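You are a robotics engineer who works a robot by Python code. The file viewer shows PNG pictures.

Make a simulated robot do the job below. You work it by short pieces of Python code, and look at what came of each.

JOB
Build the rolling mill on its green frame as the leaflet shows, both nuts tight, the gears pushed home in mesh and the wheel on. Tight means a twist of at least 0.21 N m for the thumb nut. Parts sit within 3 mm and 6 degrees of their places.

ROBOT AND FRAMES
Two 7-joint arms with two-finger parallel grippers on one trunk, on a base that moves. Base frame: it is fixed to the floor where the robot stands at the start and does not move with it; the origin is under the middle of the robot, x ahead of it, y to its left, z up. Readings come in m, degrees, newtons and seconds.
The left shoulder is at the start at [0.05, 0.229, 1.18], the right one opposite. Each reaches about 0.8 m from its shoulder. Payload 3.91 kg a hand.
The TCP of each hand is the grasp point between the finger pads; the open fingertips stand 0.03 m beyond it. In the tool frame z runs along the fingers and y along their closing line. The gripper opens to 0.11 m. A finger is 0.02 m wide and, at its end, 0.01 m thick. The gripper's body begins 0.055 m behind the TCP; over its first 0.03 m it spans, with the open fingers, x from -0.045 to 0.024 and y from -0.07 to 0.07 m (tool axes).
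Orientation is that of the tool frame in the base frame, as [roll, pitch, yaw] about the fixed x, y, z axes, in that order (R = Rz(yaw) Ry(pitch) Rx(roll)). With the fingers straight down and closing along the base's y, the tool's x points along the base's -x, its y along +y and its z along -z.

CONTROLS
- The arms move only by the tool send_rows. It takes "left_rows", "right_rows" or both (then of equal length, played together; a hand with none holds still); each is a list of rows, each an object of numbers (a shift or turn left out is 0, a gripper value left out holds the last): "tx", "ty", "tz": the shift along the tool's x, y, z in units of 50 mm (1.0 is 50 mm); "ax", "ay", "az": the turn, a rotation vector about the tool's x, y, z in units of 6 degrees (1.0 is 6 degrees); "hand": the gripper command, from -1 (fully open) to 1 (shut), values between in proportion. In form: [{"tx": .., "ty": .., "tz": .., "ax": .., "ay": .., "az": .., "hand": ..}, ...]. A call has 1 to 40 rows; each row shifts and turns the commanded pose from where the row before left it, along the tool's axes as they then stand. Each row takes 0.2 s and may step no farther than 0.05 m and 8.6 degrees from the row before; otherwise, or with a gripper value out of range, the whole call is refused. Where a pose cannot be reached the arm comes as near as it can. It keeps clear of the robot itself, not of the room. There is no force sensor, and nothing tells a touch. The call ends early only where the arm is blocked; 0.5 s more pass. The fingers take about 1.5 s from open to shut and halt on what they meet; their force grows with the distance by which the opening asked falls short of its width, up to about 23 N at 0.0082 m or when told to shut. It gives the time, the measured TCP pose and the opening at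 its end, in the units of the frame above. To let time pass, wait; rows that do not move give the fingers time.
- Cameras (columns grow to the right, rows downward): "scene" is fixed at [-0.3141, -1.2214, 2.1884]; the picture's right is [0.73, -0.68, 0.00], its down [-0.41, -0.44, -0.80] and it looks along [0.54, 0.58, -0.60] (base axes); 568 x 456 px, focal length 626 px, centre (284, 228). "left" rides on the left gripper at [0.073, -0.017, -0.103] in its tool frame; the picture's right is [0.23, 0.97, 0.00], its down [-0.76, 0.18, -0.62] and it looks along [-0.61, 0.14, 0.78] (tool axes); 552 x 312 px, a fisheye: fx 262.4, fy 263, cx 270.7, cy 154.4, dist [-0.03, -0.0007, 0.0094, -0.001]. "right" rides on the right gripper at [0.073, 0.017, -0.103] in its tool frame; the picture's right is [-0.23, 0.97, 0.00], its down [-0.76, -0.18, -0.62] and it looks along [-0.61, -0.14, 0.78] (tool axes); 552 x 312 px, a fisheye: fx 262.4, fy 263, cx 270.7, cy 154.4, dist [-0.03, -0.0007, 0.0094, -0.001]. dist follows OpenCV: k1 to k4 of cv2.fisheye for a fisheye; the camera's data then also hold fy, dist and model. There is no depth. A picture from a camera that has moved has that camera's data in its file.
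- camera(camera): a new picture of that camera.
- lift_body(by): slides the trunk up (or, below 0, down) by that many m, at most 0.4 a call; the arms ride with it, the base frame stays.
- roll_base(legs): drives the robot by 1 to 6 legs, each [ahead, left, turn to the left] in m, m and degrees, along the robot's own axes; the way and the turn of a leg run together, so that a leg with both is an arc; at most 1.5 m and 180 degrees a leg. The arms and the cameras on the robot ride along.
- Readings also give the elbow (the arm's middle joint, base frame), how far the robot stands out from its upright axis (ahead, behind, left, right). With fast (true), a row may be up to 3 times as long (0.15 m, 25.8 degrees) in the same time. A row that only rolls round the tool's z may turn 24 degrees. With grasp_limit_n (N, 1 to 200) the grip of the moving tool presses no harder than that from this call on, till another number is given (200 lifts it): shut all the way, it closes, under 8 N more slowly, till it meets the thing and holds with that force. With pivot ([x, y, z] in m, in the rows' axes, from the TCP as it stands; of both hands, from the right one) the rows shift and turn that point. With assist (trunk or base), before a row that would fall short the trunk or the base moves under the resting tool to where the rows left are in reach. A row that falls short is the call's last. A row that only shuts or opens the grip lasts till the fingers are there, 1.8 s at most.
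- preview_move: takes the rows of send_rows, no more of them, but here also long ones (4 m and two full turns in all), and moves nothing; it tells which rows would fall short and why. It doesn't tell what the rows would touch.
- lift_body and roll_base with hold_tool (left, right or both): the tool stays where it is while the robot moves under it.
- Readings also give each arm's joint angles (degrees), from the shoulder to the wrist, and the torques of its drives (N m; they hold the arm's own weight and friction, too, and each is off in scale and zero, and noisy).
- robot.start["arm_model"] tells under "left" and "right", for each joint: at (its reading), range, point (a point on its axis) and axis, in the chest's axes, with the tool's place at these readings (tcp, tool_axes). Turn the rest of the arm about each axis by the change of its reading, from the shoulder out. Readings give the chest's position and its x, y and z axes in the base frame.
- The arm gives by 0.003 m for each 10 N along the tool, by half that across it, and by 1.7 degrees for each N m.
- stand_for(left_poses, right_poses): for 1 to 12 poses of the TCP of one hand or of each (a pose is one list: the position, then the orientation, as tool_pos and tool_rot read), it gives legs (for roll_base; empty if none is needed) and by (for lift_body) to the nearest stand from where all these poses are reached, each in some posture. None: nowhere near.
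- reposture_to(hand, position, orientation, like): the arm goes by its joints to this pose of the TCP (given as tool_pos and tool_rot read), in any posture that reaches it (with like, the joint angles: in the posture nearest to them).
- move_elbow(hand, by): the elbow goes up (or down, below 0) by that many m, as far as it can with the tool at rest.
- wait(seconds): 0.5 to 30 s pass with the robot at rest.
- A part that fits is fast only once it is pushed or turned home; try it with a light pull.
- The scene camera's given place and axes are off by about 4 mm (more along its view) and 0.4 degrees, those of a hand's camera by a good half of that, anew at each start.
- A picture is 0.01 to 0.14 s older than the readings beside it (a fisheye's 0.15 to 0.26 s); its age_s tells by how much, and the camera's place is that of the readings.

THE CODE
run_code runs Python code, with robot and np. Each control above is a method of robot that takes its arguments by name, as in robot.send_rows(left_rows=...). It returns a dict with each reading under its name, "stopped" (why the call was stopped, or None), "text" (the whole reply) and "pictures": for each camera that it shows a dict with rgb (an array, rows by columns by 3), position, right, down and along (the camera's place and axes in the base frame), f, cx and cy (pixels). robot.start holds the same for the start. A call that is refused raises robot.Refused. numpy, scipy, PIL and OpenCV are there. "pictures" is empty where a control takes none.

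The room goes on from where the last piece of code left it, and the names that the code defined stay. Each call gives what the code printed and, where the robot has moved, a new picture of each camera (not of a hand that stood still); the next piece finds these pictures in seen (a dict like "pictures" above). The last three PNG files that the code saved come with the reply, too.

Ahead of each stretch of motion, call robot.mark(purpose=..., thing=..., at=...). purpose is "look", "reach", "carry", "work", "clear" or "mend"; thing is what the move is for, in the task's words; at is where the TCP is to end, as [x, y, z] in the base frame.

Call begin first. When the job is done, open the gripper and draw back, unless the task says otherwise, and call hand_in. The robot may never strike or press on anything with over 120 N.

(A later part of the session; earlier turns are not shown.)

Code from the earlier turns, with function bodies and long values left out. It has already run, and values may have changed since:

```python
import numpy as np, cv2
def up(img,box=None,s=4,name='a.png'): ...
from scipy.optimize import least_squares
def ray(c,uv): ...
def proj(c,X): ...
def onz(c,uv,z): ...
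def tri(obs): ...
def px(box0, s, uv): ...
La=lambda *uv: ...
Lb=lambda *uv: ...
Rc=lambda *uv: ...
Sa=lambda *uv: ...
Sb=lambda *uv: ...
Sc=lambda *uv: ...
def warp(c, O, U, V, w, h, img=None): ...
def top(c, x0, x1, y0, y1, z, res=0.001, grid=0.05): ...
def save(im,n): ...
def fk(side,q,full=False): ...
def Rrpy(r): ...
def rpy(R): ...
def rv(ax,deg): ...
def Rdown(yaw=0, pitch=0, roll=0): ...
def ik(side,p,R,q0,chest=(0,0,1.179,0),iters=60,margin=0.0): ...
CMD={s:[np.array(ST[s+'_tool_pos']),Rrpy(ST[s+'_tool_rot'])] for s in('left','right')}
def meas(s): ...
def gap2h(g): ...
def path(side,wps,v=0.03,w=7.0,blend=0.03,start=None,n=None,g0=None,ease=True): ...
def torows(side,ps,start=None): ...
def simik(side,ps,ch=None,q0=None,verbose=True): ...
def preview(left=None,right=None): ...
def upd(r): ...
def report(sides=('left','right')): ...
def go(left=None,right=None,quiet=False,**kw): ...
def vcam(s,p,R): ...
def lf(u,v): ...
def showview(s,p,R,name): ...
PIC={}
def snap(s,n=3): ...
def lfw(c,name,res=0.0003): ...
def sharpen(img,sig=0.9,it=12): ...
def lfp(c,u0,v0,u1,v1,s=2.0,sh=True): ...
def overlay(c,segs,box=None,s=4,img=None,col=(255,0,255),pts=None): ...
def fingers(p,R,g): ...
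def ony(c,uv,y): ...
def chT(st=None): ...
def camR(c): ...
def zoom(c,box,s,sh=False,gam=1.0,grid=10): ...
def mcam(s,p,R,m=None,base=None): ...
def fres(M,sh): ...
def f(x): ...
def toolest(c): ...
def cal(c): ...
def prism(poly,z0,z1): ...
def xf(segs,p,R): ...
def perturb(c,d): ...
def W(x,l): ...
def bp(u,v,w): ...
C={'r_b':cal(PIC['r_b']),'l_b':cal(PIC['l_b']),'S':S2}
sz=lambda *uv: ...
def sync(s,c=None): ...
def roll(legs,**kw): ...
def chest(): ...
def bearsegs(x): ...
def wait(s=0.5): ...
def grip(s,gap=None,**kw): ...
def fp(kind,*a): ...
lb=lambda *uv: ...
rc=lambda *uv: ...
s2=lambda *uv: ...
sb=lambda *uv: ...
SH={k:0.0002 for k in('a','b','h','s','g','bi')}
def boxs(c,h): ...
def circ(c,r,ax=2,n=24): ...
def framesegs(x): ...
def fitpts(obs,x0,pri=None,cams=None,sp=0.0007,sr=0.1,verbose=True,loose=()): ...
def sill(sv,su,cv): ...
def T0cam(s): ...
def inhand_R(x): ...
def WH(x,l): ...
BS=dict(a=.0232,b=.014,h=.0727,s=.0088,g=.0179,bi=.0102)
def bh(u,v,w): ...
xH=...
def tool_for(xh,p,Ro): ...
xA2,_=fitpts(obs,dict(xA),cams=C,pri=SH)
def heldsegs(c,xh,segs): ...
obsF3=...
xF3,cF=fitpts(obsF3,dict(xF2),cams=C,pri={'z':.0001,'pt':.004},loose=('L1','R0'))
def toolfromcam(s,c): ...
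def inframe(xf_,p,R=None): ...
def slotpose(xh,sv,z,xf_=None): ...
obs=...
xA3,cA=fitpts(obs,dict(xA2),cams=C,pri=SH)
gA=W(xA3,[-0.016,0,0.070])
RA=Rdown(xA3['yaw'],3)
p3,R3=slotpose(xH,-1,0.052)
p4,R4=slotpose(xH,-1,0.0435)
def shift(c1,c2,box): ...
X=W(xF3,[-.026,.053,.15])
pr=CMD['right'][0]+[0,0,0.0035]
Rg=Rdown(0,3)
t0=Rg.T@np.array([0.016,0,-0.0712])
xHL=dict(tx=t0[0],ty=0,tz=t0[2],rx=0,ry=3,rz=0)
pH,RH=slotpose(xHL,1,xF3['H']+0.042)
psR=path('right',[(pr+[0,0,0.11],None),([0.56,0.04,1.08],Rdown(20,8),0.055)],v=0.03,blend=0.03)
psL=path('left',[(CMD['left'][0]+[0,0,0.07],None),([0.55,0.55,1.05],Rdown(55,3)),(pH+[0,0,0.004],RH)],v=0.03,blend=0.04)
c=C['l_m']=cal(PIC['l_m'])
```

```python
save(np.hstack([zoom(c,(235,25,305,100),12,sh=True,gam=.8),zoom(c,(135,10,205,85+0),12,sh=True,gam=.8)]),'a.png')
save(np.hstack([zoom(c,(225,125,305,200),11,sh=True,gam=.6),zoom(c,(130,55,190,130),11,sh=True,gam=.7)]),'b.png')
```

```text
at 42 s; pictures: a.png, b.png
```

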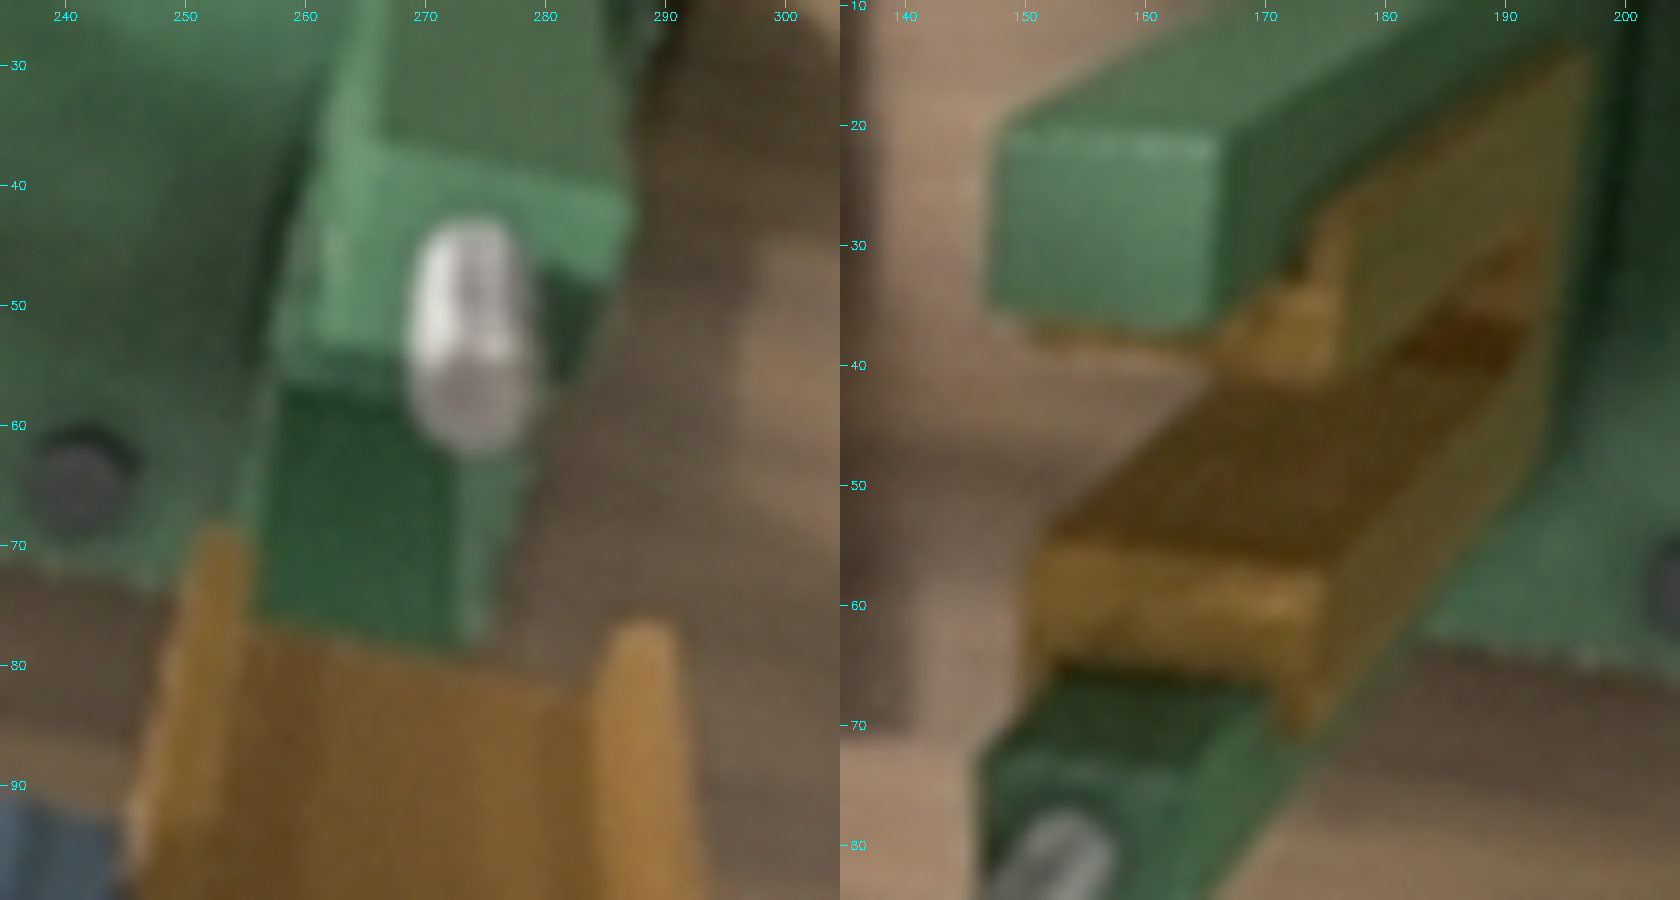

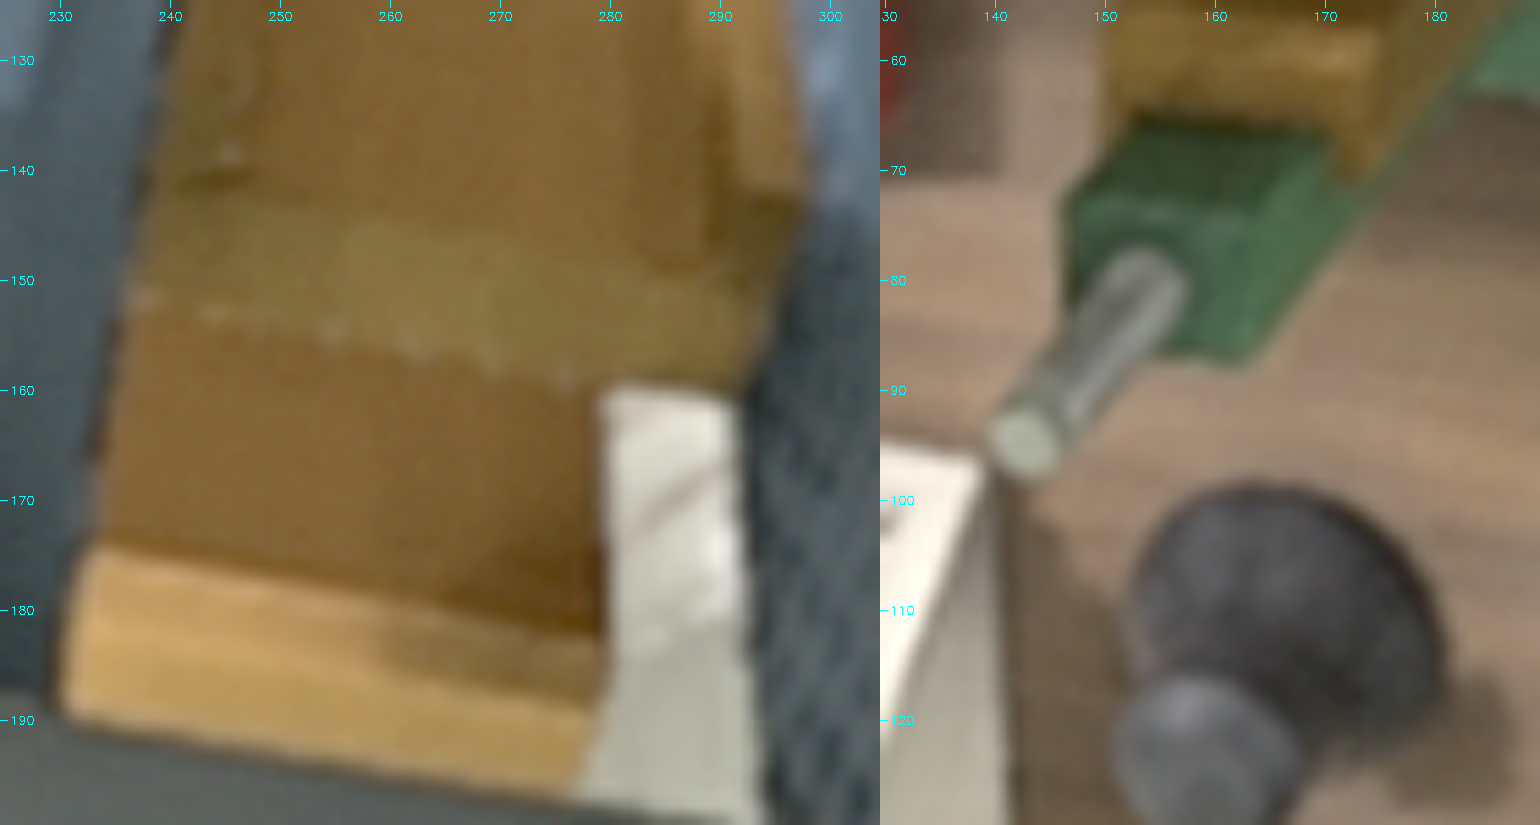

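```python
obs=[('TL',bh(-1,-1,0),(251.3,68)),('TL',bh(-1,1,0),(290.7,76.5)),('TL',bh(-2,-2,0),(255.3,76.2)),('TL',bh(-2,2,0),(284,82.6)),('TL',bh(-1,1,1),(297.8,142.5)),('TL',bh(-2,-2,1),(246,141.7),1),('TL',bh(-2,2,1),(287.7,149.7),1)]
xHL,_=fitpts(obs,dict(xHL),cams=C,pri={'tz':.001,'rx':.4,'rz':.4,'ry':1.5},sp=1e-5,sr=1e-3)
obsF4=obsF3+[('l_m',fp('post',-1,1,-1,-1),(265.2,36.3)),('l_m',fp('post',-1,1,-1,1),(287.7,41)),('l_m',fp('post',-1,1,1,-1),(260.8,53.2)),('l_m',fp('post',-1,1,1,1),(283,58),1),('l_m',fp('stud',-1),(273.6,58)),('l_m',fp('stud',1),(142.8,94.8)),
('l_m',fp('post',-1,-1,-1,-1),(147.2,20.2)),('l_m',fp('post',-1,-1,-1,1),(166.4,21.4)),('l_m',fp('post',-1,-1,1,1),(165.6,37.4)),('l_m',fp('post',-1,-1,1,-1),(146.4,35.6)),
('l_m',fp('post',1,-1,-1,-1),(145.9,72.5)),('l_m',fp('post',1,-1,-1,1),(163.7,74.2),1),('l_m',fp('post',1,-1,1,1),(163,88.3)),('l_m',sill(1,1,-1),(257.6,56.3))]
xF4,cF=fitpts(obsF4,dict(xF3),cams=C,pri={'z':.0001,'pt':.004},loose=('L1','R0'))
p,R=toolfromcam('left',cF['l_m'])
def heldpose(xf_,xh,p,R):
    a,b=inframe(xf_,p+R@np.array([xh['tx'],xh['ty'],xh['tz']]),R@inhand_R(xh)); print('held in frame mm',(a*1000).round(1),'rot',b.round(2))
heldpose(xF4,xHL,p,R)
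CMD['left']=[p,R]
p1,R1=slotpose(xHL,1,xF4['H']+0.005,xF4)
r=go(left=path('left',[(p1+[0,0,0.02],R1),(p1,R1)],v=0.012,blend=0.01)); wait()
PIC['l_n']=snap('left',4); c=C['l_n']=cal(PIC['l_n'])
save(np.hstack([zoom(c,(235,35,305,110),12,sh=True,gam=.8),overlay(c,framesegs(xF4)+heldsegs(c,xHL,bearsegs(BS)),(235,35,305,110),12)]),'a.png')
save(zoom(c,(105,20,195,135),9,sh=True,gam=.8),'b.png')
```

```text
tx -0.0134±0.0004, ty 0.0002±0.0003, tz 0.0723±0.0009, rx 0.1258±0.2281, ry 3.2792±0.3384, rz 0.0399±0.3666
res rms 0.46 big []
   [('TL', [0.0, 0.0, -0.0], [0.0, -0.0, 0.0])]
x 0.5965±0.0008, y 0.3147±0.0005, z 0.7985±0.0001, yaw 3.4445±0.1120, pa 0.0589±0.0007, pb 0.0728±0.0007, pt 0.0131±0.0020, U 0.0263±0.0002, V 0.0528±0.0003, pu 0.0076±0.0001, pv 0.0095±0.0001, H 0.1364±0.0015, Hs 0.1646±0.0014, hs 0.0450±0.0022
res rms 0.58 big []
   [('L1', [1.3, 0.5, 0.4], [0.07, -0.01, -0.17]), ('R0', [3.3, 2.6, 0.4], [0.05, -0.05, -0.05]), ('S', [-0.3, 0.5, 0.8], [0.19, -0.07, 0.13]), ('l_m', [0.0, -0.2, 0.5], [-0.03, 0.0, -0.03]), ('r_h', [-0.1, -0.2, -0.3], [-0.06, 0.05, 0.03]), ('r_i', [-0.0, 0.3, -0.7], [0.01, -0.02, 0.01])]
held in frame mm [  0.5  51.7 183.9] rot [0.18 0.1  0.05]
left t 43.7 pos [0.5756 0.3673 1.01  ] err mm [-0.3  1.  -1.3] rot err [0.21 0.29 0.1 ] gap 0.0278 
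   q [97.0, 21.0, -93.7, 112.0, -87.5, 86.8, -85.5] tau [19.17, 1.23, 10.78, -0.65, -0.34, -0.01, 0.06]
   chest [0.2048, 0.346, 1.1802] base [0.207, 0.3463, -0.2]
at 44 s; pictures: scene, left, a.png, b.png
```

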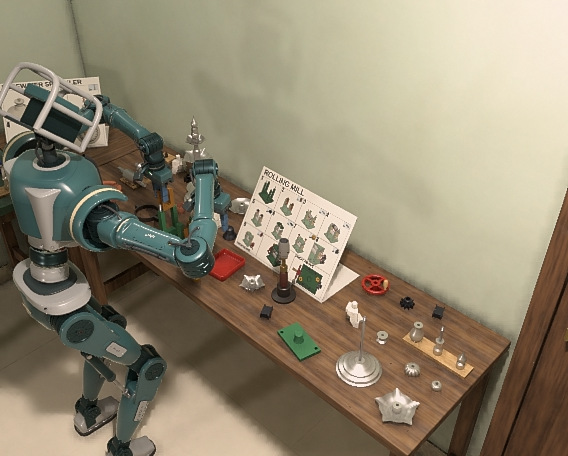

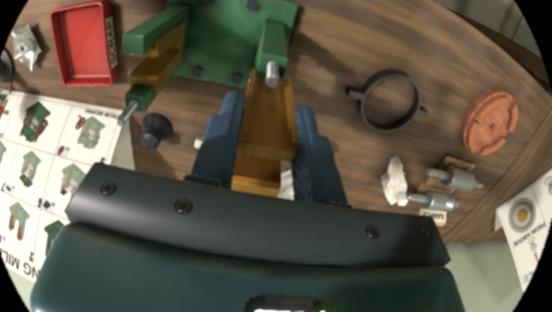

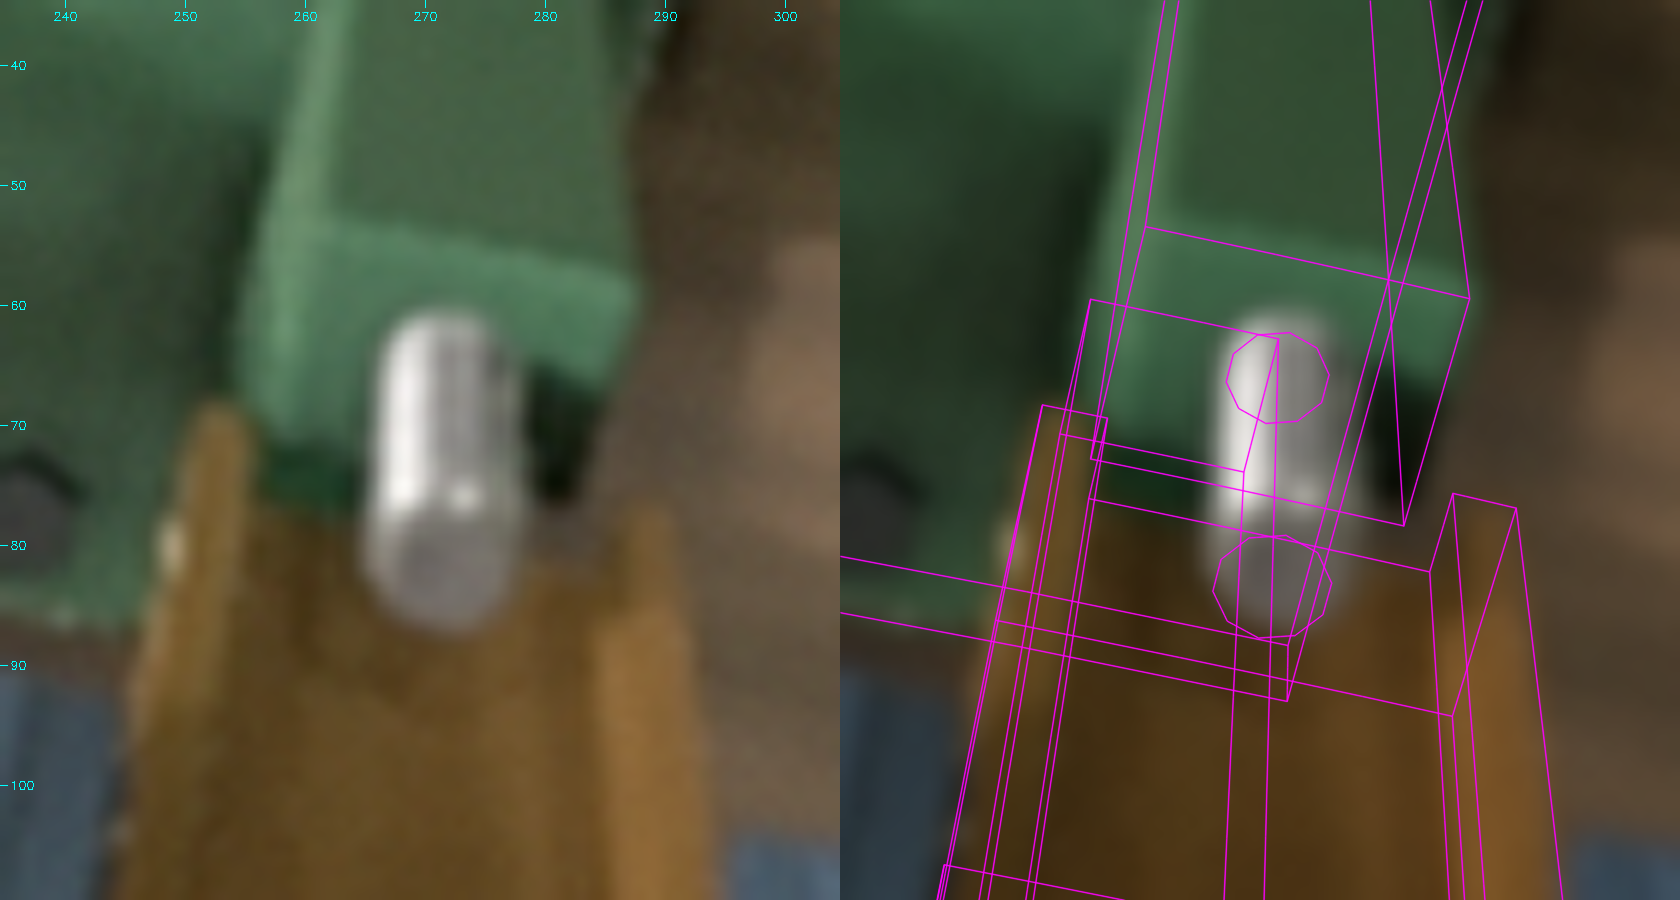

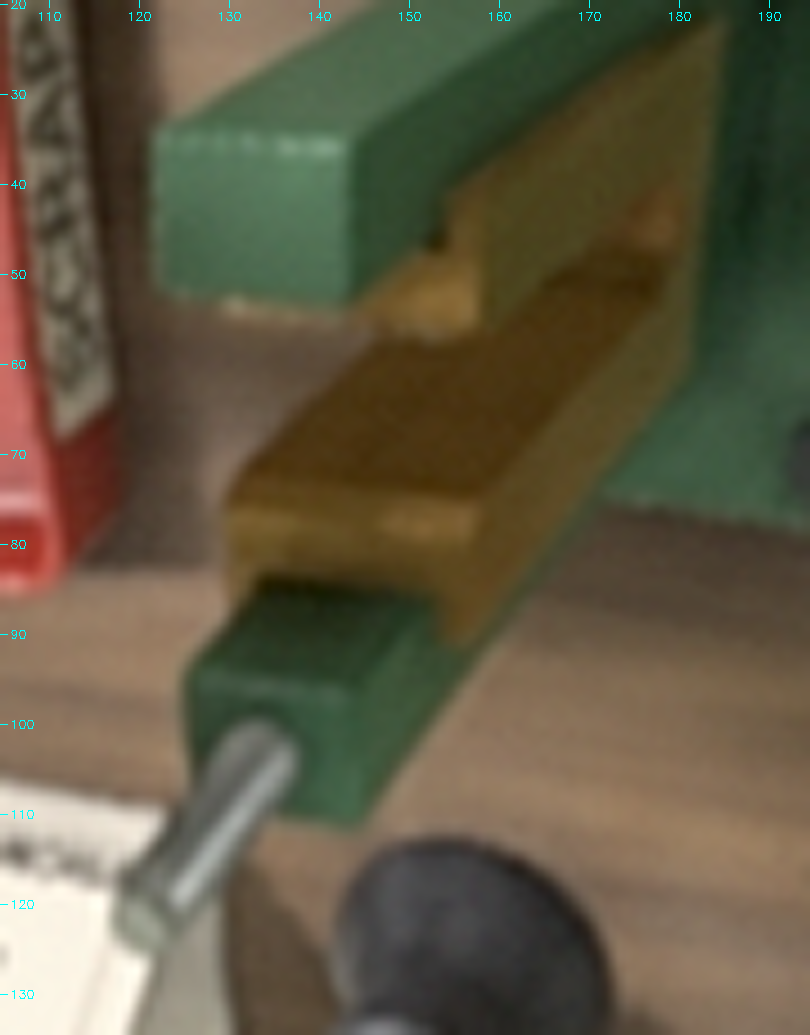

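```python
obsF5=obsF4+[('l_n',fp('post',-1,1,-1,-1),(261.3,52.3)),('l_n',fp('post',-1,1,-1,1),(288.2,58.2)),('l_n',fp('post',-1,1,1,-1),(256.3,71.5),1),('l_n',fp('post',-1,1,1,1),(282.5,77.3)),('l_n',fp('stud',-1),(271.8,82.8)),('l_n',fp('stud',1),(120,122.2)),
('l_n',fp('post',-1,-1,-1,-1),(121.3,33.9)),('l_n',fp('post',-1,-1,-1,1),(143.6,35)),('l_n',fp('post',-1,-1,1,1),(143.5,54.1)),('l_n',fp('post',-1,-1,1,-1),(121.7,52.4)),
('l_n',fp('post',1,-1,-1,-1),(124.8,94.3)),('l_n',fp('post',1,-1,-1,1),(144,95.8),1),('l_n',fp('post',1,-1,1,1),(144.5,111.8))]
xF5,cF=fitpts(obsF5,dict(xF4),cams=C,pri={'z':.0001,'pt':.004},loose=('L1','R0'))
p,R=toolfromcam('left',cF['l_n']); heldpose(xF5,xHL,p,R); CMD['left']=[p,R]
p1,R1=slotpose(xHL,1,xF5['H']+0.002,xF5); p2,R2=slotpose(xHL,1,xF5['H']-0.016,xF5)
r=go(left=path('left',[(p1,R1),(p2,R2)],v=0.005,blend=0.002)); PIC['l_o']=snap('left',2)
e=meas('left')[0][2]-CMD['left'][0][2]; sl=shift(PIC['l_n'],PIC['l_o'],(235,150,295,190)); print(e,sl)
if e<0.003 and np.abs(sl[0]).max()<1.0:
    p3,R3=slotpose(xHL,1,0.052,xF5); p4,R4=slotpose(xHL,1,0.042,xF5)
    ps=path('left',[(p3,R3)],v=0.012,ease=False); ps+=path('left',[(p4,R4)],start=ps[-1][:2],v=0.003,ease=False)
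    r=go(left=ps); PIC['l_p']=snap('left',2); heldpose(xF5,xHL,*toolest(PIC['l_p']))
```

```text
x 0.5965±0.0007, y 0.3148±0.0004, z 0.7985±0.0001, yaw 3.4513±0.0943, pa 0.0590±0.0006, pb 0.0729±0.0007, pt 0.0126±0.0019, U 0.0263±0.0002, V 0.0529±0.0003, pu 0.0076±0.0001, pv 0.0095±0.0001, H 0.1359±0.0013, Hs 0.1642±0.0012, hs 0.0444±0.0020
res rms 0.56 big []
   [('L1', [1.0, 0.6, 0.4], [0.07, -0.01, -0.16]), ('R0', [3.0, 2.4, 0.4], [0.04, -0.05, -0.05]), ('S', [-0.3, 0.5, 0.8], [0.18, -0.07, 0.14]), ('l_m', [-0.1, -0.1, 0.5], [-0.02, 0.02, -0.03]), ('l_n', [0.5, -0.3, 0.2], [-0.02, -0.05, -0.01]), ('r_h', [-0.2, -0.2, -0.3], [-0.06, 0.06, 0.03]), ('r_i', [-0.2, 0.4, -0.8], [0.01, -0.01, 0.02])]
held in frame mm [  0.5  53.2 140.8] rot [0.21 0.17 0.03]
left t 45.8 pos [0.5755 0.3657 0.9906] err mm [-0.4 -0.8  0.8] rot err [-0.27 -0.14 -0.03] gap 0.0278 
   q [94.9, 21.0, -95.4, 112.4, -90.5, 84.9, -85.0] tau [19.19, 1.08, 10.77, 0.3, -0.32, 0.01, 0.1]
   chest [0.2048, 0.346, 1.1802] base [0.207, 0.3463, -0.2]
0.0007880378260612941 (array([0.15, 0.53]), 0.91)
left t 48.1 pos [0.5755 0.3661 0.9142] err mm [-0.4 -0.4  2.3] rot err [-0.17 -0.13 -0.03] gap 0.0278 
   q [87.3, 19.9, -102.0, 110.2, -100.3, 78.9, -84.3] tau [16.85, 0.75, 8.1, 0.78, -0.54, 0.0, 0.08]
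   chest [0.2044, 0.346, 1.1803] base [0.207, 0.3463, -0.2]
held in frame mm [-0.3 52.1 43.7] rot [-0.11 -0.1  -0.03]
at 48 s; pictures: scene, left
```

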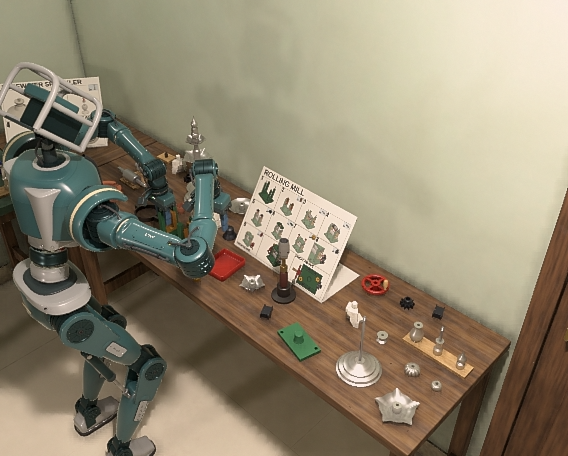

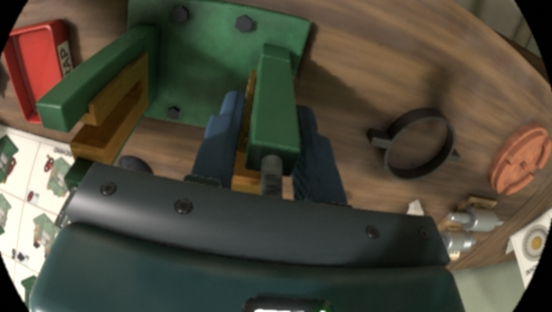

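```python
save(np.hstack([zoom(PIC['l_h'],(105,45,195,145),9,sh=True),zoom(PIC['l_i'],(25,70,140,190),7.5,sh=True)]),'a.png')
save(np.hstack([zoom(PIC['l_m'],(395,140,485,210),10,sh=True),zoom(PIC['r_h'],(470,40,550,110),10,sh=True)]),'b.png')
save(zoom(PIC['l_p'],(30,20,170,170),7,sh=True,gam=.7),'c.png')
```

```text
at 48 s; pictures: a.png, b.png, c.png
```

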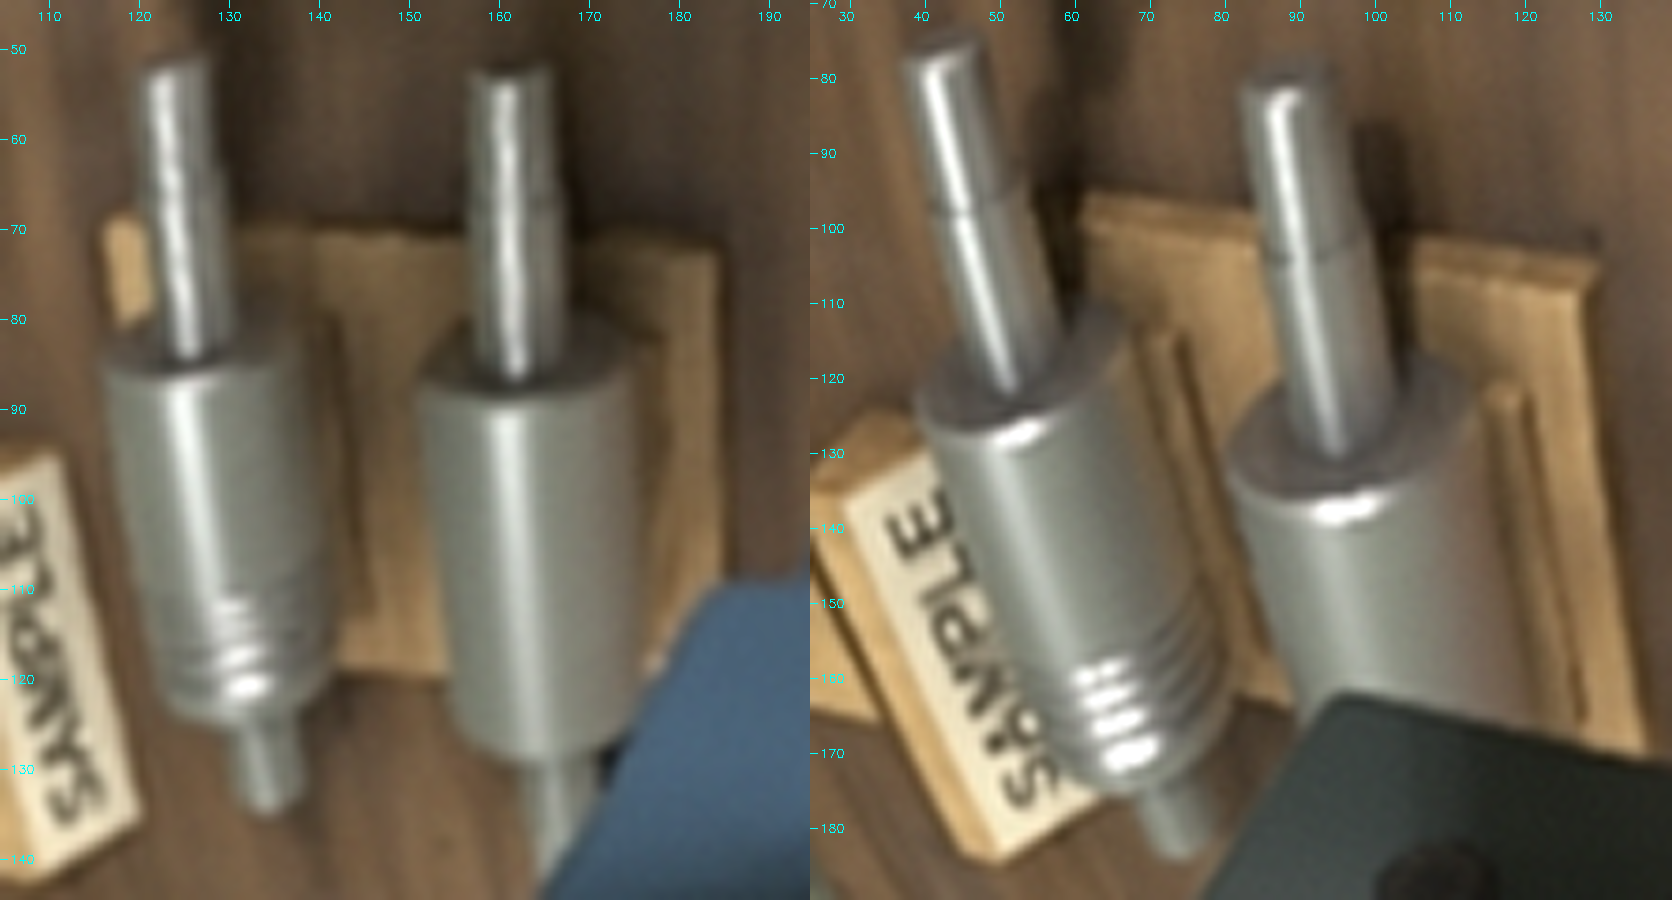

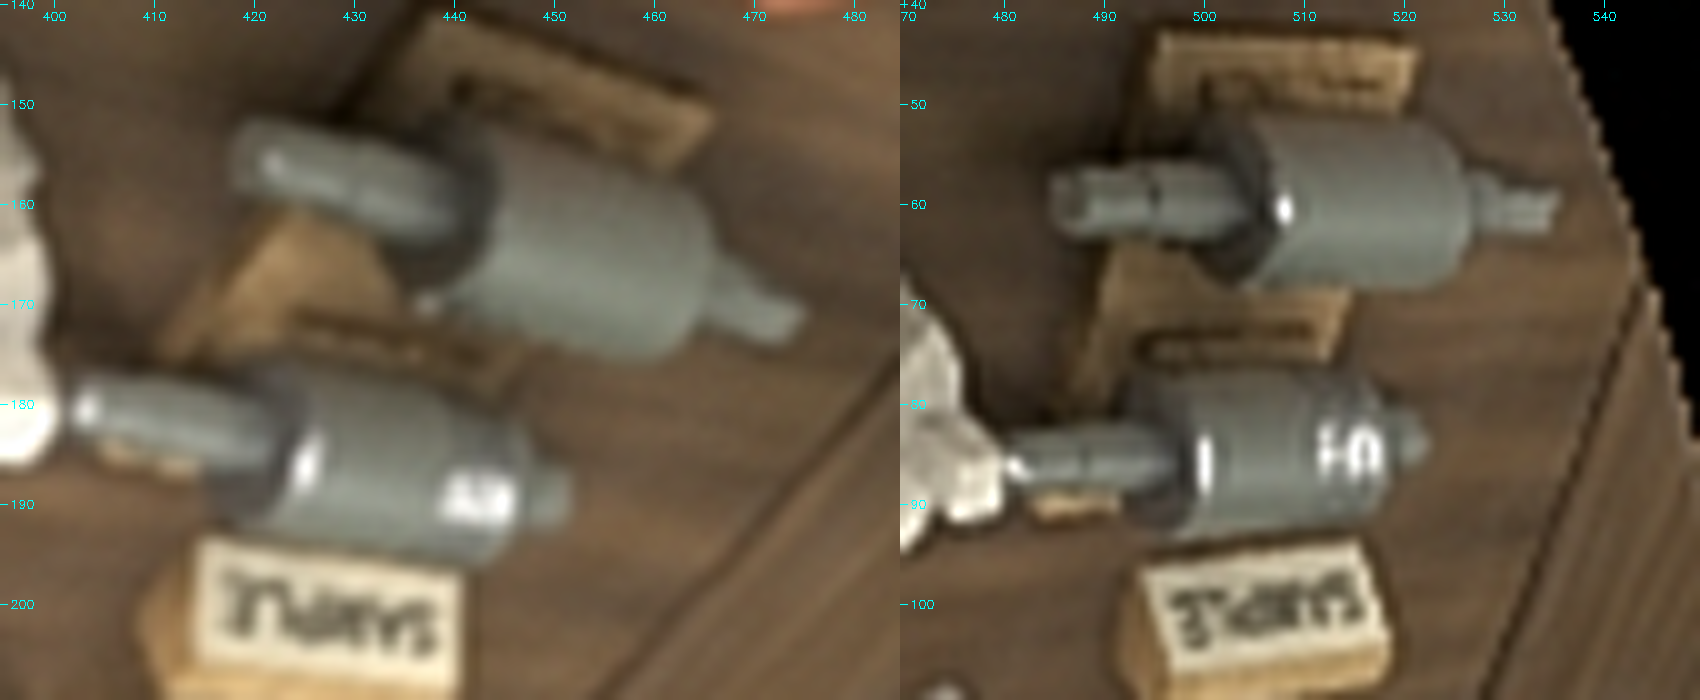

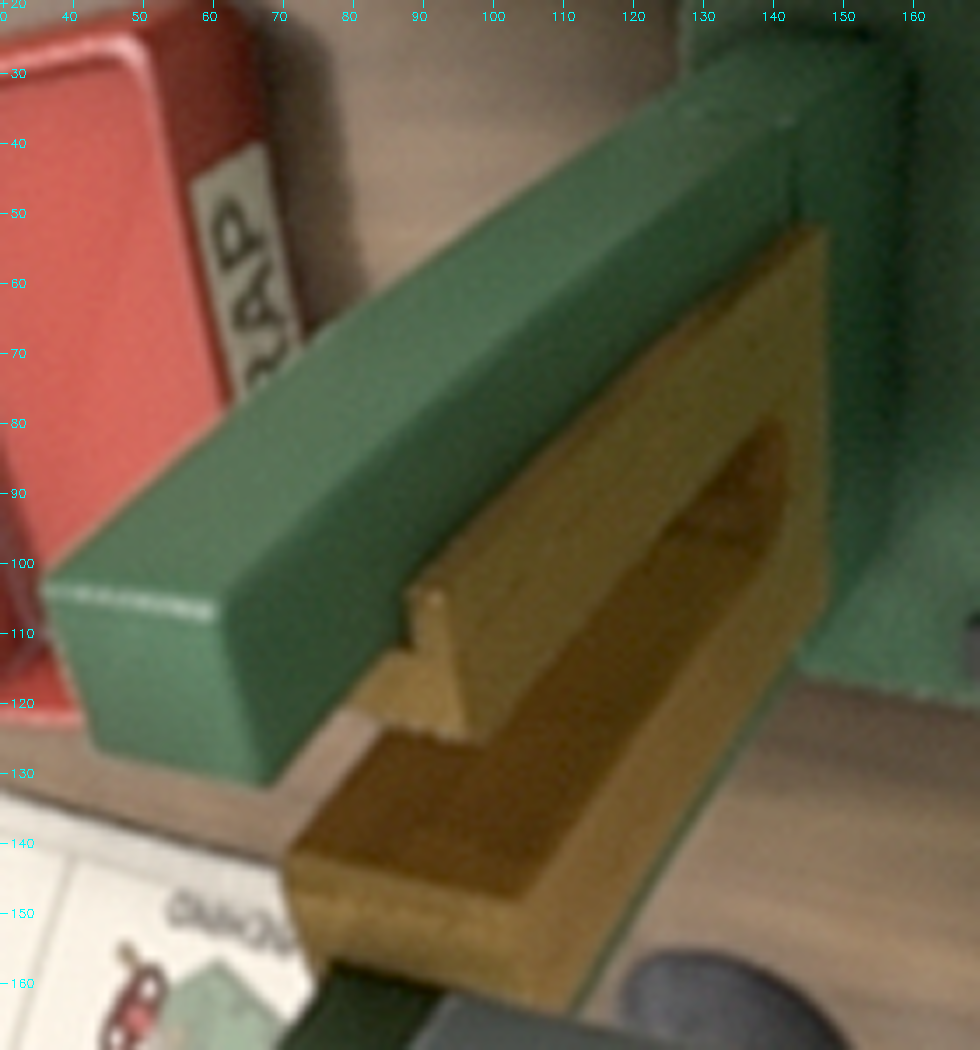

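```python
def dist2poly(P2,uv):
    a=P2[:-1]; b=P2[1:]; d=b-a; t=np.clip(((uv-a)*d).sum(1)/np.maximum((d*d).sum(1),1e-12),0,1)
    q=a+t[:,None]*d; e=uv-q; i=np.argmin((e*e).sum(1)); n=np.array([-d[i,1],d[i,0]]); n/=max(np.linalg.norm(n),1e-12)
    return np.linalg.norm(e[i])*(1 if e[i]@n>=0 else -1)
def fit(obs,x0,pri=None,cams=None,sp=0.0007,sr=0.1,verbose=True,loose=(),fixed=None):
    """obs: (cam, fn(x,cam)->point or polyline, uv[,sig])"""
    cams=C if cams is None else cams; fixed=fixed or {}
    ks=[k for k in x0 if k not in fixed]; ck=sorted({o[0] for o in obs}); n=len(ks); pri=pri or {}
    def call(fn,x,c): return fn(x,c) if fn.__code__.co_argcount-len(fn.__defaults__ or ())==2 else fn(x)
    own=[]
    def f(z):
        x=dict(x0); x.update(fixed); x.update(zip(ks,z[:n])); cs={k:perturb(cams[k],z[n+6*i:n+6*i+6]) for i,k in enumerate(ck)}
        res=[]; own.clear()
        for o in obs:
            X=np.asarray(call(o[1],x,cs[o[0]])); s=o[3] if len(o)>3 else 0.6
            if X.ndim==1: res.append((proj(cs[o[0]],X)-np.array(o[2]))/s); own.extend([o,o])
            else: res.append(np.array([dist2poly(proj(cs[o[0]],X),np.array(o[2],float))/s])); own.append(o)
        for i,k in enumerate(ck):
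            if k in('TL','TR') or k.startswith('T_'): sg=[1e-5]*3+[1e-5]*3
            elif cams[k].get('model')!='fisheye': sg=[0.003]*3+[np.radians(.25)]*3
            elif k in loose: sg=[0.004,0.004,0.001,np.radians(.12),np.radians(.12),np.radians(.3)]
            else: sg=[sp]*3+[np.radians(sr)]*3
            res.append(z[n+6*i:n+6*i+6]/np.array(sg))
        res.append(np.array([(z[ks.index(k)]-x0[k])/s for k,s in pri.items() if k in ks]))
        return np.concatenate(res)
    z0=np.r_[[x0[k] for k in ks],np.zeros(6*len(ck))]
    r=least_squares(f,z0,x_scale='jac',loss='soft_l1',f_scale=2.0,max_nfev=60)
    sd=np.sqrt(np.diag(np.linalg.pinv(r.jac.T@r.jac)))
    x=dict(x0); x.update(fixed); x.update(zip(ks,r.x[:n]))
    if verbose:
        print(', '.join('%s %.4f±%.4f'%(k,x[k],sd[i]) for i,k in enumerate(ks))); rr=r.fun[:len(own)]
        print('res rms',np.sqrt((rr**2).mean()).round(2),'big',[(own[i][0],own[i][2],round(v,1)) for i,v in enumerate(rr) if abs(v)>2])
        print('  ',[(k,(r.x[n+6*i:n+6*i+3]*1000).round(1).tolist(),np.degrees(r.x[n+6*i+3:n+6*i+6]).round(2).tolist()) for i,k in enumerate(ck)])
    return x,{k:perturb(cams[k],r.x[n+6*i:n+6*i+6]) for i,k in enumerate(ck)}
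def cyl_circle(O,A,s,r,n=48):
    e1=np.cross(A,[0.3,0.2,0.9] if abs(A[2])<0.8 else [1,0,0]); e1/=np.linalg.norm(e1); e2=np.cross(A,e1); t=np.linspace(0,2*np.pi,n+1)[:,None]
    return O+s*A+r*(np.cos(t)*e1+np.sin(t)*e2)
def cyl_sil(O,A,s0,s1,r,c,sg):
    d=np.array(c['position'])-O; d=d-(d@A)*A; L=np.linalg.norm(d); d/=L; e=np.cross(A,d); ca=min(r/L,1)
    o=r*(ca*d+sg*np.sqrt(1-ca*ca)*e); return O+o+np.linspace(s0,s1,10)[:,None]*A
def cyl_both(O,A,s0,s1,r,c): 
    return [cyl_sil(O,A,s0,s1,r,c,1),cyl_sil(O,A,s0,s1,r,c,-1),cyl_circle(O,A,s0,r),cyl_circle(O,A,s1,r)]
def ev(x,e): return eval(e,{},x) if isinstance(e,str) else e
def Ci(ax,s,r): return lambda x,c:cyl_circle(*ax(x),ev(x,s),ev(x,r))
def Si(ax,s0,s1,r):
    def g(x,c):
        O,A=ax(x); a=cyl_sil(O,A,ev(x,s0)-.003,ev(x,s1)+.003,ev(x,r),c,1); b=cyl_sil(O,A,ev(x,s0)-.003,ev(x,s1)+.003,ev(x,r),c,-1); return np.vstack([a,b[::-1]])
    return g
def Ce(ax,s): return lambda x,c:ax(x)[0]+ev(x,s)*ax(x)[1]
ax1=lambda x:(np.array([x['x1'],x['y1'],x['z1']]),rv([0,0,1],x['w1'])@np.array([0,1.,0]))
ax2=lambda x:(np.array([x['x2'],x['y2'],x['z1']]),rv([0,0,1],x['w2'])@np.array([0,1.,0]))
def O(cam,fn,pts,s=0.6): return [(cam,fn,p,s) for p in pts]
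obsR=O('l_h',Si(ax1,'-Lb','Lb','rb'),[(151.3,92),(152.3,105),(154,121),(175.3,92),(175.6,105),(175.6,115)])+O('l_h',Ci(ax1,'-Lb','rb'),[(156,87),(163,88.3),(170,87.3)])+O('l_h',Ci(ax1,'Lb','rb'),[(158,127.3),(164,129.3),(170,128)])
obsR+=O('l_h',Si(ax1,'-Lj','-Lb','rj'),[(156.6,70),(157.3,80),(167.7,70),(167.9,80)])+O('l_h',Si(ax1,'-Le','-Lj','re'),[(156.6,57),(166,57)])+O('l_h',Ci(ax1,'-Le','re'),[(161.3,51.2)],1)
obsR+=O('l_i',Si(ax1,'-Lb','Lb','rb'),[(81.5,138),(85.3,150),(89,161),(114.5,134),(117.8,150)])+O('l_i',Ci(ax1,'-Lb','rb'),[(86,135.3),(94,136.3),(104,132.5),(110,126),(82,127)])
obsR+=O('l_i',Si(ax1,'-Lj','-Lb','rj'),[(85.8,109),(87.8,121),(100,104),(102.8,118)])+O('l_i',Si(ax1,'-Le','-Lj','re'),[(82.8,87),(84.3,97),(95,85)])+O('l_i',Ci(ax1,'-Lj','rj'),[(89,104.8)],1)+O('l_i',Ci(ax1,'-Le','re'),[(88,77.3)],1)
obsR+=O('l_h',Si(ax2,'-Lb','Lb','rb'),[(116.3,88),(118.3,102),(120.8,116),(139.3,100),(141.3,114)])+O('l_h',Ci(ax2,'-Lb','rb'),[(120,85),(126,85.7),(133,84.3)])+O('l_h',Ci(ax2,'Lb','rb'),[(124.5,123.5),(128.5,125),(138.5,122.7)])+O('l_h',Ci(ax2,'Lj2','rj'),[(134,135.2)])+O('l_h',Si(ax2,'-Lj','-Lb','rj'),[(120.3,70),(129.7,70),(130.8,80)])+O('l_h',Ci(ax2,'-Le','re'),[(124,50.8)],1)
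obsR+=O('l_i',Si(ax2,'-Lb','Lb','rb'),[(40.3,130),(48,149),(55,164),(71.3,129),(77.5,148),(80.5,160)])+O('l_i',Ci(ax2,'-Lb','rb'),[(44,127),(52,126),(60,122.3),(39,121)])+O('l_i',Ci(ax2,'Lb','rb'),[(66,175),(77,170.5)])+O('l_i',Ci(ax2,'Lj2','rj'),[(74,184.3)])+O('l_i',Ci(ax2,'-Lj','rj'),[(45,98)],1)+O('l_i',Ci(ax2,'-Le','re'),[(43,73.8)],1)
obsR+=O('r_h',Si(ax1,'-Lb','Lb','rb'),[(510,50.7),(518,51),(508,68.2),(518,68.6)])+O('r_h',Ci(ax1,'Lb','rb'),[(526.5,60)])+O('r_h',Ci(ax1,'-Le','re'),[(484.6,60)])+O('r_h',Ci(ax1,'Lw','re'),[(535.7,60.3)])+O('r_h',Ci(ax1,'-Lb','rb'),[(507,60)])
obsR+=O('l_m',Si(ax1,'-Lb','Lb','rb'),[(447,153.5),(458,157),(444,172.8),(454,175)])+O('l_m',Ci(ax1,'Lb','rb'),[(465.7,166)])+O('l_m',Ci(ax1,'-Le','re'),[(417.6,154.5)])+O('l_m',Ci(ax1,'Lw','re'),[(475.3,171)])+O('l_m',Ci(ax1,'-Lb','rb'),[(444,160)])
xR,cR=fit(obsR,dict(x1=.69,y1=.775,z1=.826,w1=3,x2=.755,y2=.777,w2=3,Lb=.037,rb=.0205,rj=.008,re=.007,Lj=.068,Le=.095,Lj2=.066,Lw=.095))
def rollsegs(x,ax,c,low=True):
    O_,A=ax(x); o=cyl_both(O_,A,-x['Lb'],x['Lb'],x['rb'],c)+cyl_both(O_,A,-x['Lj'],-x['Lb'],x['rj'],c)+cyl_both(O_,A,-x['Le'],-x['Lj'],x['re'],c)+cyl_both(O_,A,x['Lb'],x['Lj2'],x['rj'],c)
    if low: o+=cyl_both(O_,A,x['Lj2'],x['Lw'],x['re'],c)
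    return o
save(np.hstack([overlay(cR['l_h'],rollsegs(xR,ax1,cR['l_h'])+rollsegs(xR,ax2,cR['l_h'],False),(105,45,195,145),9),overlay(cR['l_i'],rollsegs(xR,ax1,cR['l_i'])+rollsegs(xR,ax2,cR['l_i'],False),(25,70,140,190),7.5)]),'a.png')
```

```text
x1 0.6897±0.0014, y1 0.7820±0.0023, z1 0.8273±0.0023, w1 1.8033±0.3419, x2 0.7575±0.0020, y2 0.7849±0.0023, w2 1.9561±0.5692, Lb 0.0386±0.0005, rb 0.0192±0.0003, rj 0.0083±0.0003, re 0.0065±0.0003, Lj 0.0601±0.0012, Le 0.0949±0.0011, Lj2 0.0823±0.0017, Lw 0.0973±0.0026
res rms 0.84 big [('l_i', (82, 127), np.float64(3.6))]
   [('l_h', [0.2, 0.2, -0.1], [0.0, -0.01, 0.03]), ('l_i', [0.1, -0.0, 0.3], [0.04, -0.04, -0.06]), ('l_m', [-0.4, 0.1, -0.0], [0.01, 0.05, 0.08]), ('r_h', [0.1, -0.2, -0.2], [-0.07, 0.0, -0.03])]
at 48 s; pictures: a.png
```

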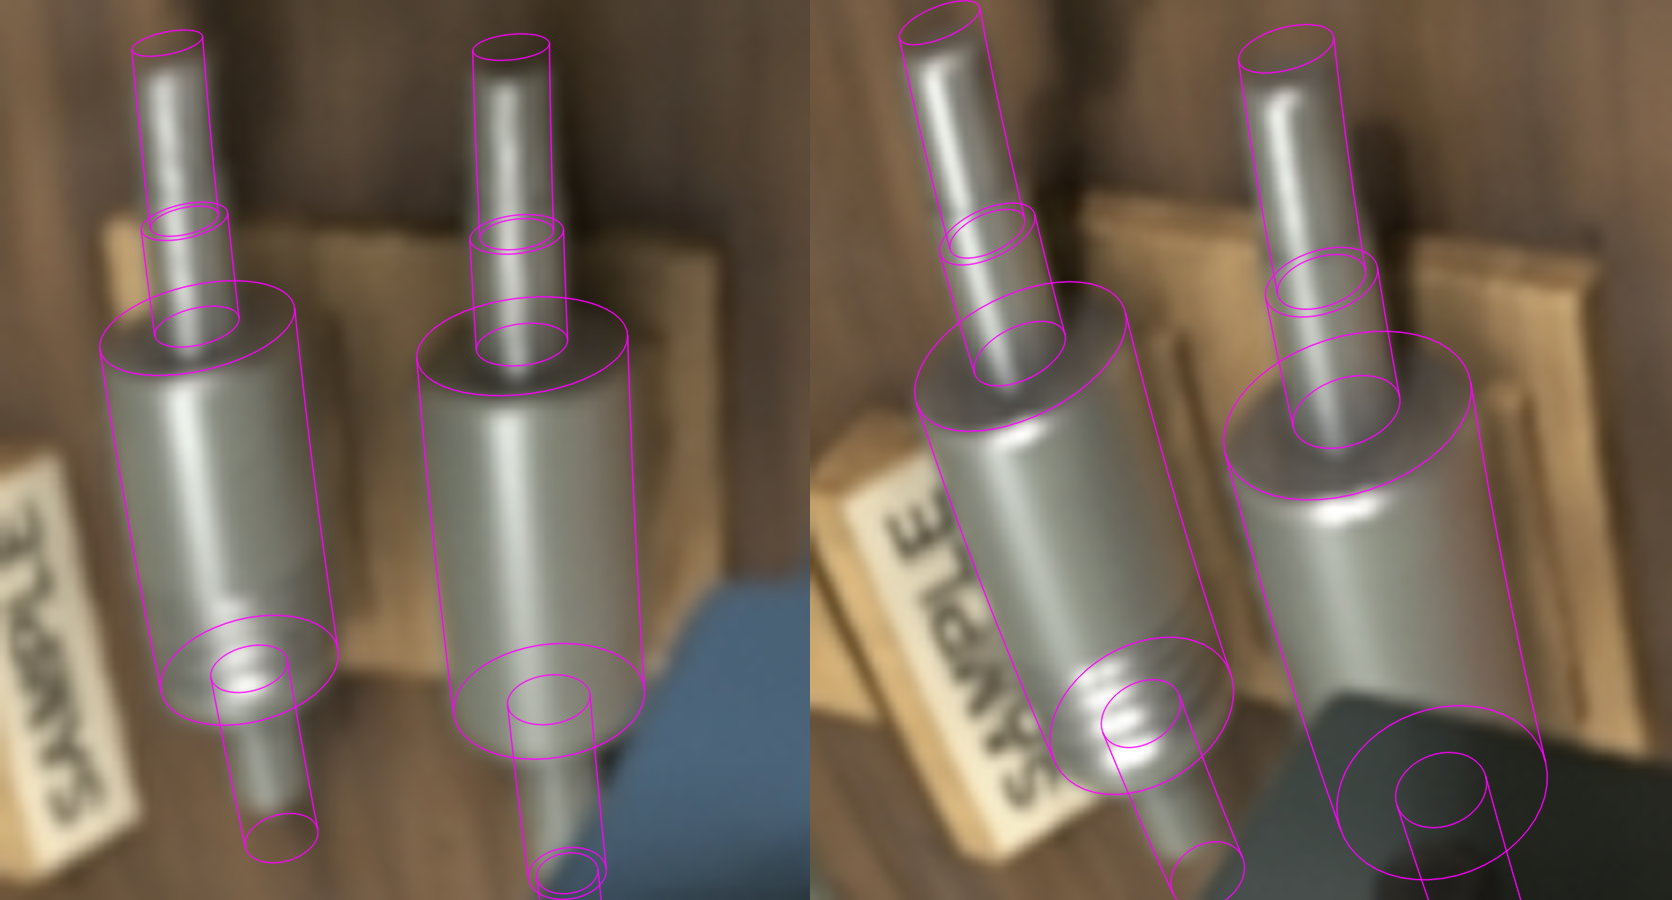

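```python
robot.mark(purpose='clear',thing='left bearing',at=(CMD['left'][0]+[0,0,0.11]).round(4).tolist())
pl=CMD['left'][0]+[0,0,0.002]
r=go(left=path('left',[(pl,None,0.048)],n=3),quiet=True)
O1,A1=ax1(xR); g1=O1-0.003*A1+[0,0,0.02]; RR1=Rdown(90+xR['w1'],0)
robot.mark(purpose='reach',thing='lower (plain) roll',at=g1.round(4).tolist())
ps=path('left',[(pl+[0,0,0.115],None),([0.65,0.68,1.02],Rdown(75,0),0.052),(g1+[0,0,0.07],RR1,0.052)],v=0.035,blend=0.04)
simik('left',ps+path('left',[(g1,RR1)],start=ps[-1][:2])); pv=preview(left=ps)
r=go(left=ps); wait(); PIC['l_q']=snap('left',4); c=C['l_q']=cal(PIC['l_q'])
save(np.hstack([zoom(c,(150,0,330,190),5,sh=True),overlay(c,rollsegs(xR,ax1,c)+rollsegs(xR,ax2,c,False),(150,0,330,190),5)]),'a.png')
```

```text
left ik end [  80.   62. -103.   78.  -90.   68.  -72.] worst 0.0 0.0 min margin 23.8
every row is in reach
left t 53.8 pos [0.6905 0.7772 0.9163] err mm [ 0.7 -1.8 -1. ] rot err [-0.19 -0.21 -0.3 ] gap 0.0512 
   q [88.0, 65.1, -100.8, 82.1, -88.9, 77.2, -71.3] tau [16.0, 2.1, 8.66, 0.14, -0.13, -0.05, 0.0]
   chest [0.2043, 0.3463, 1.1799] base [0.207, 0.3464, -0.2]
at 54 s; pictures: scene, left, a.png
```

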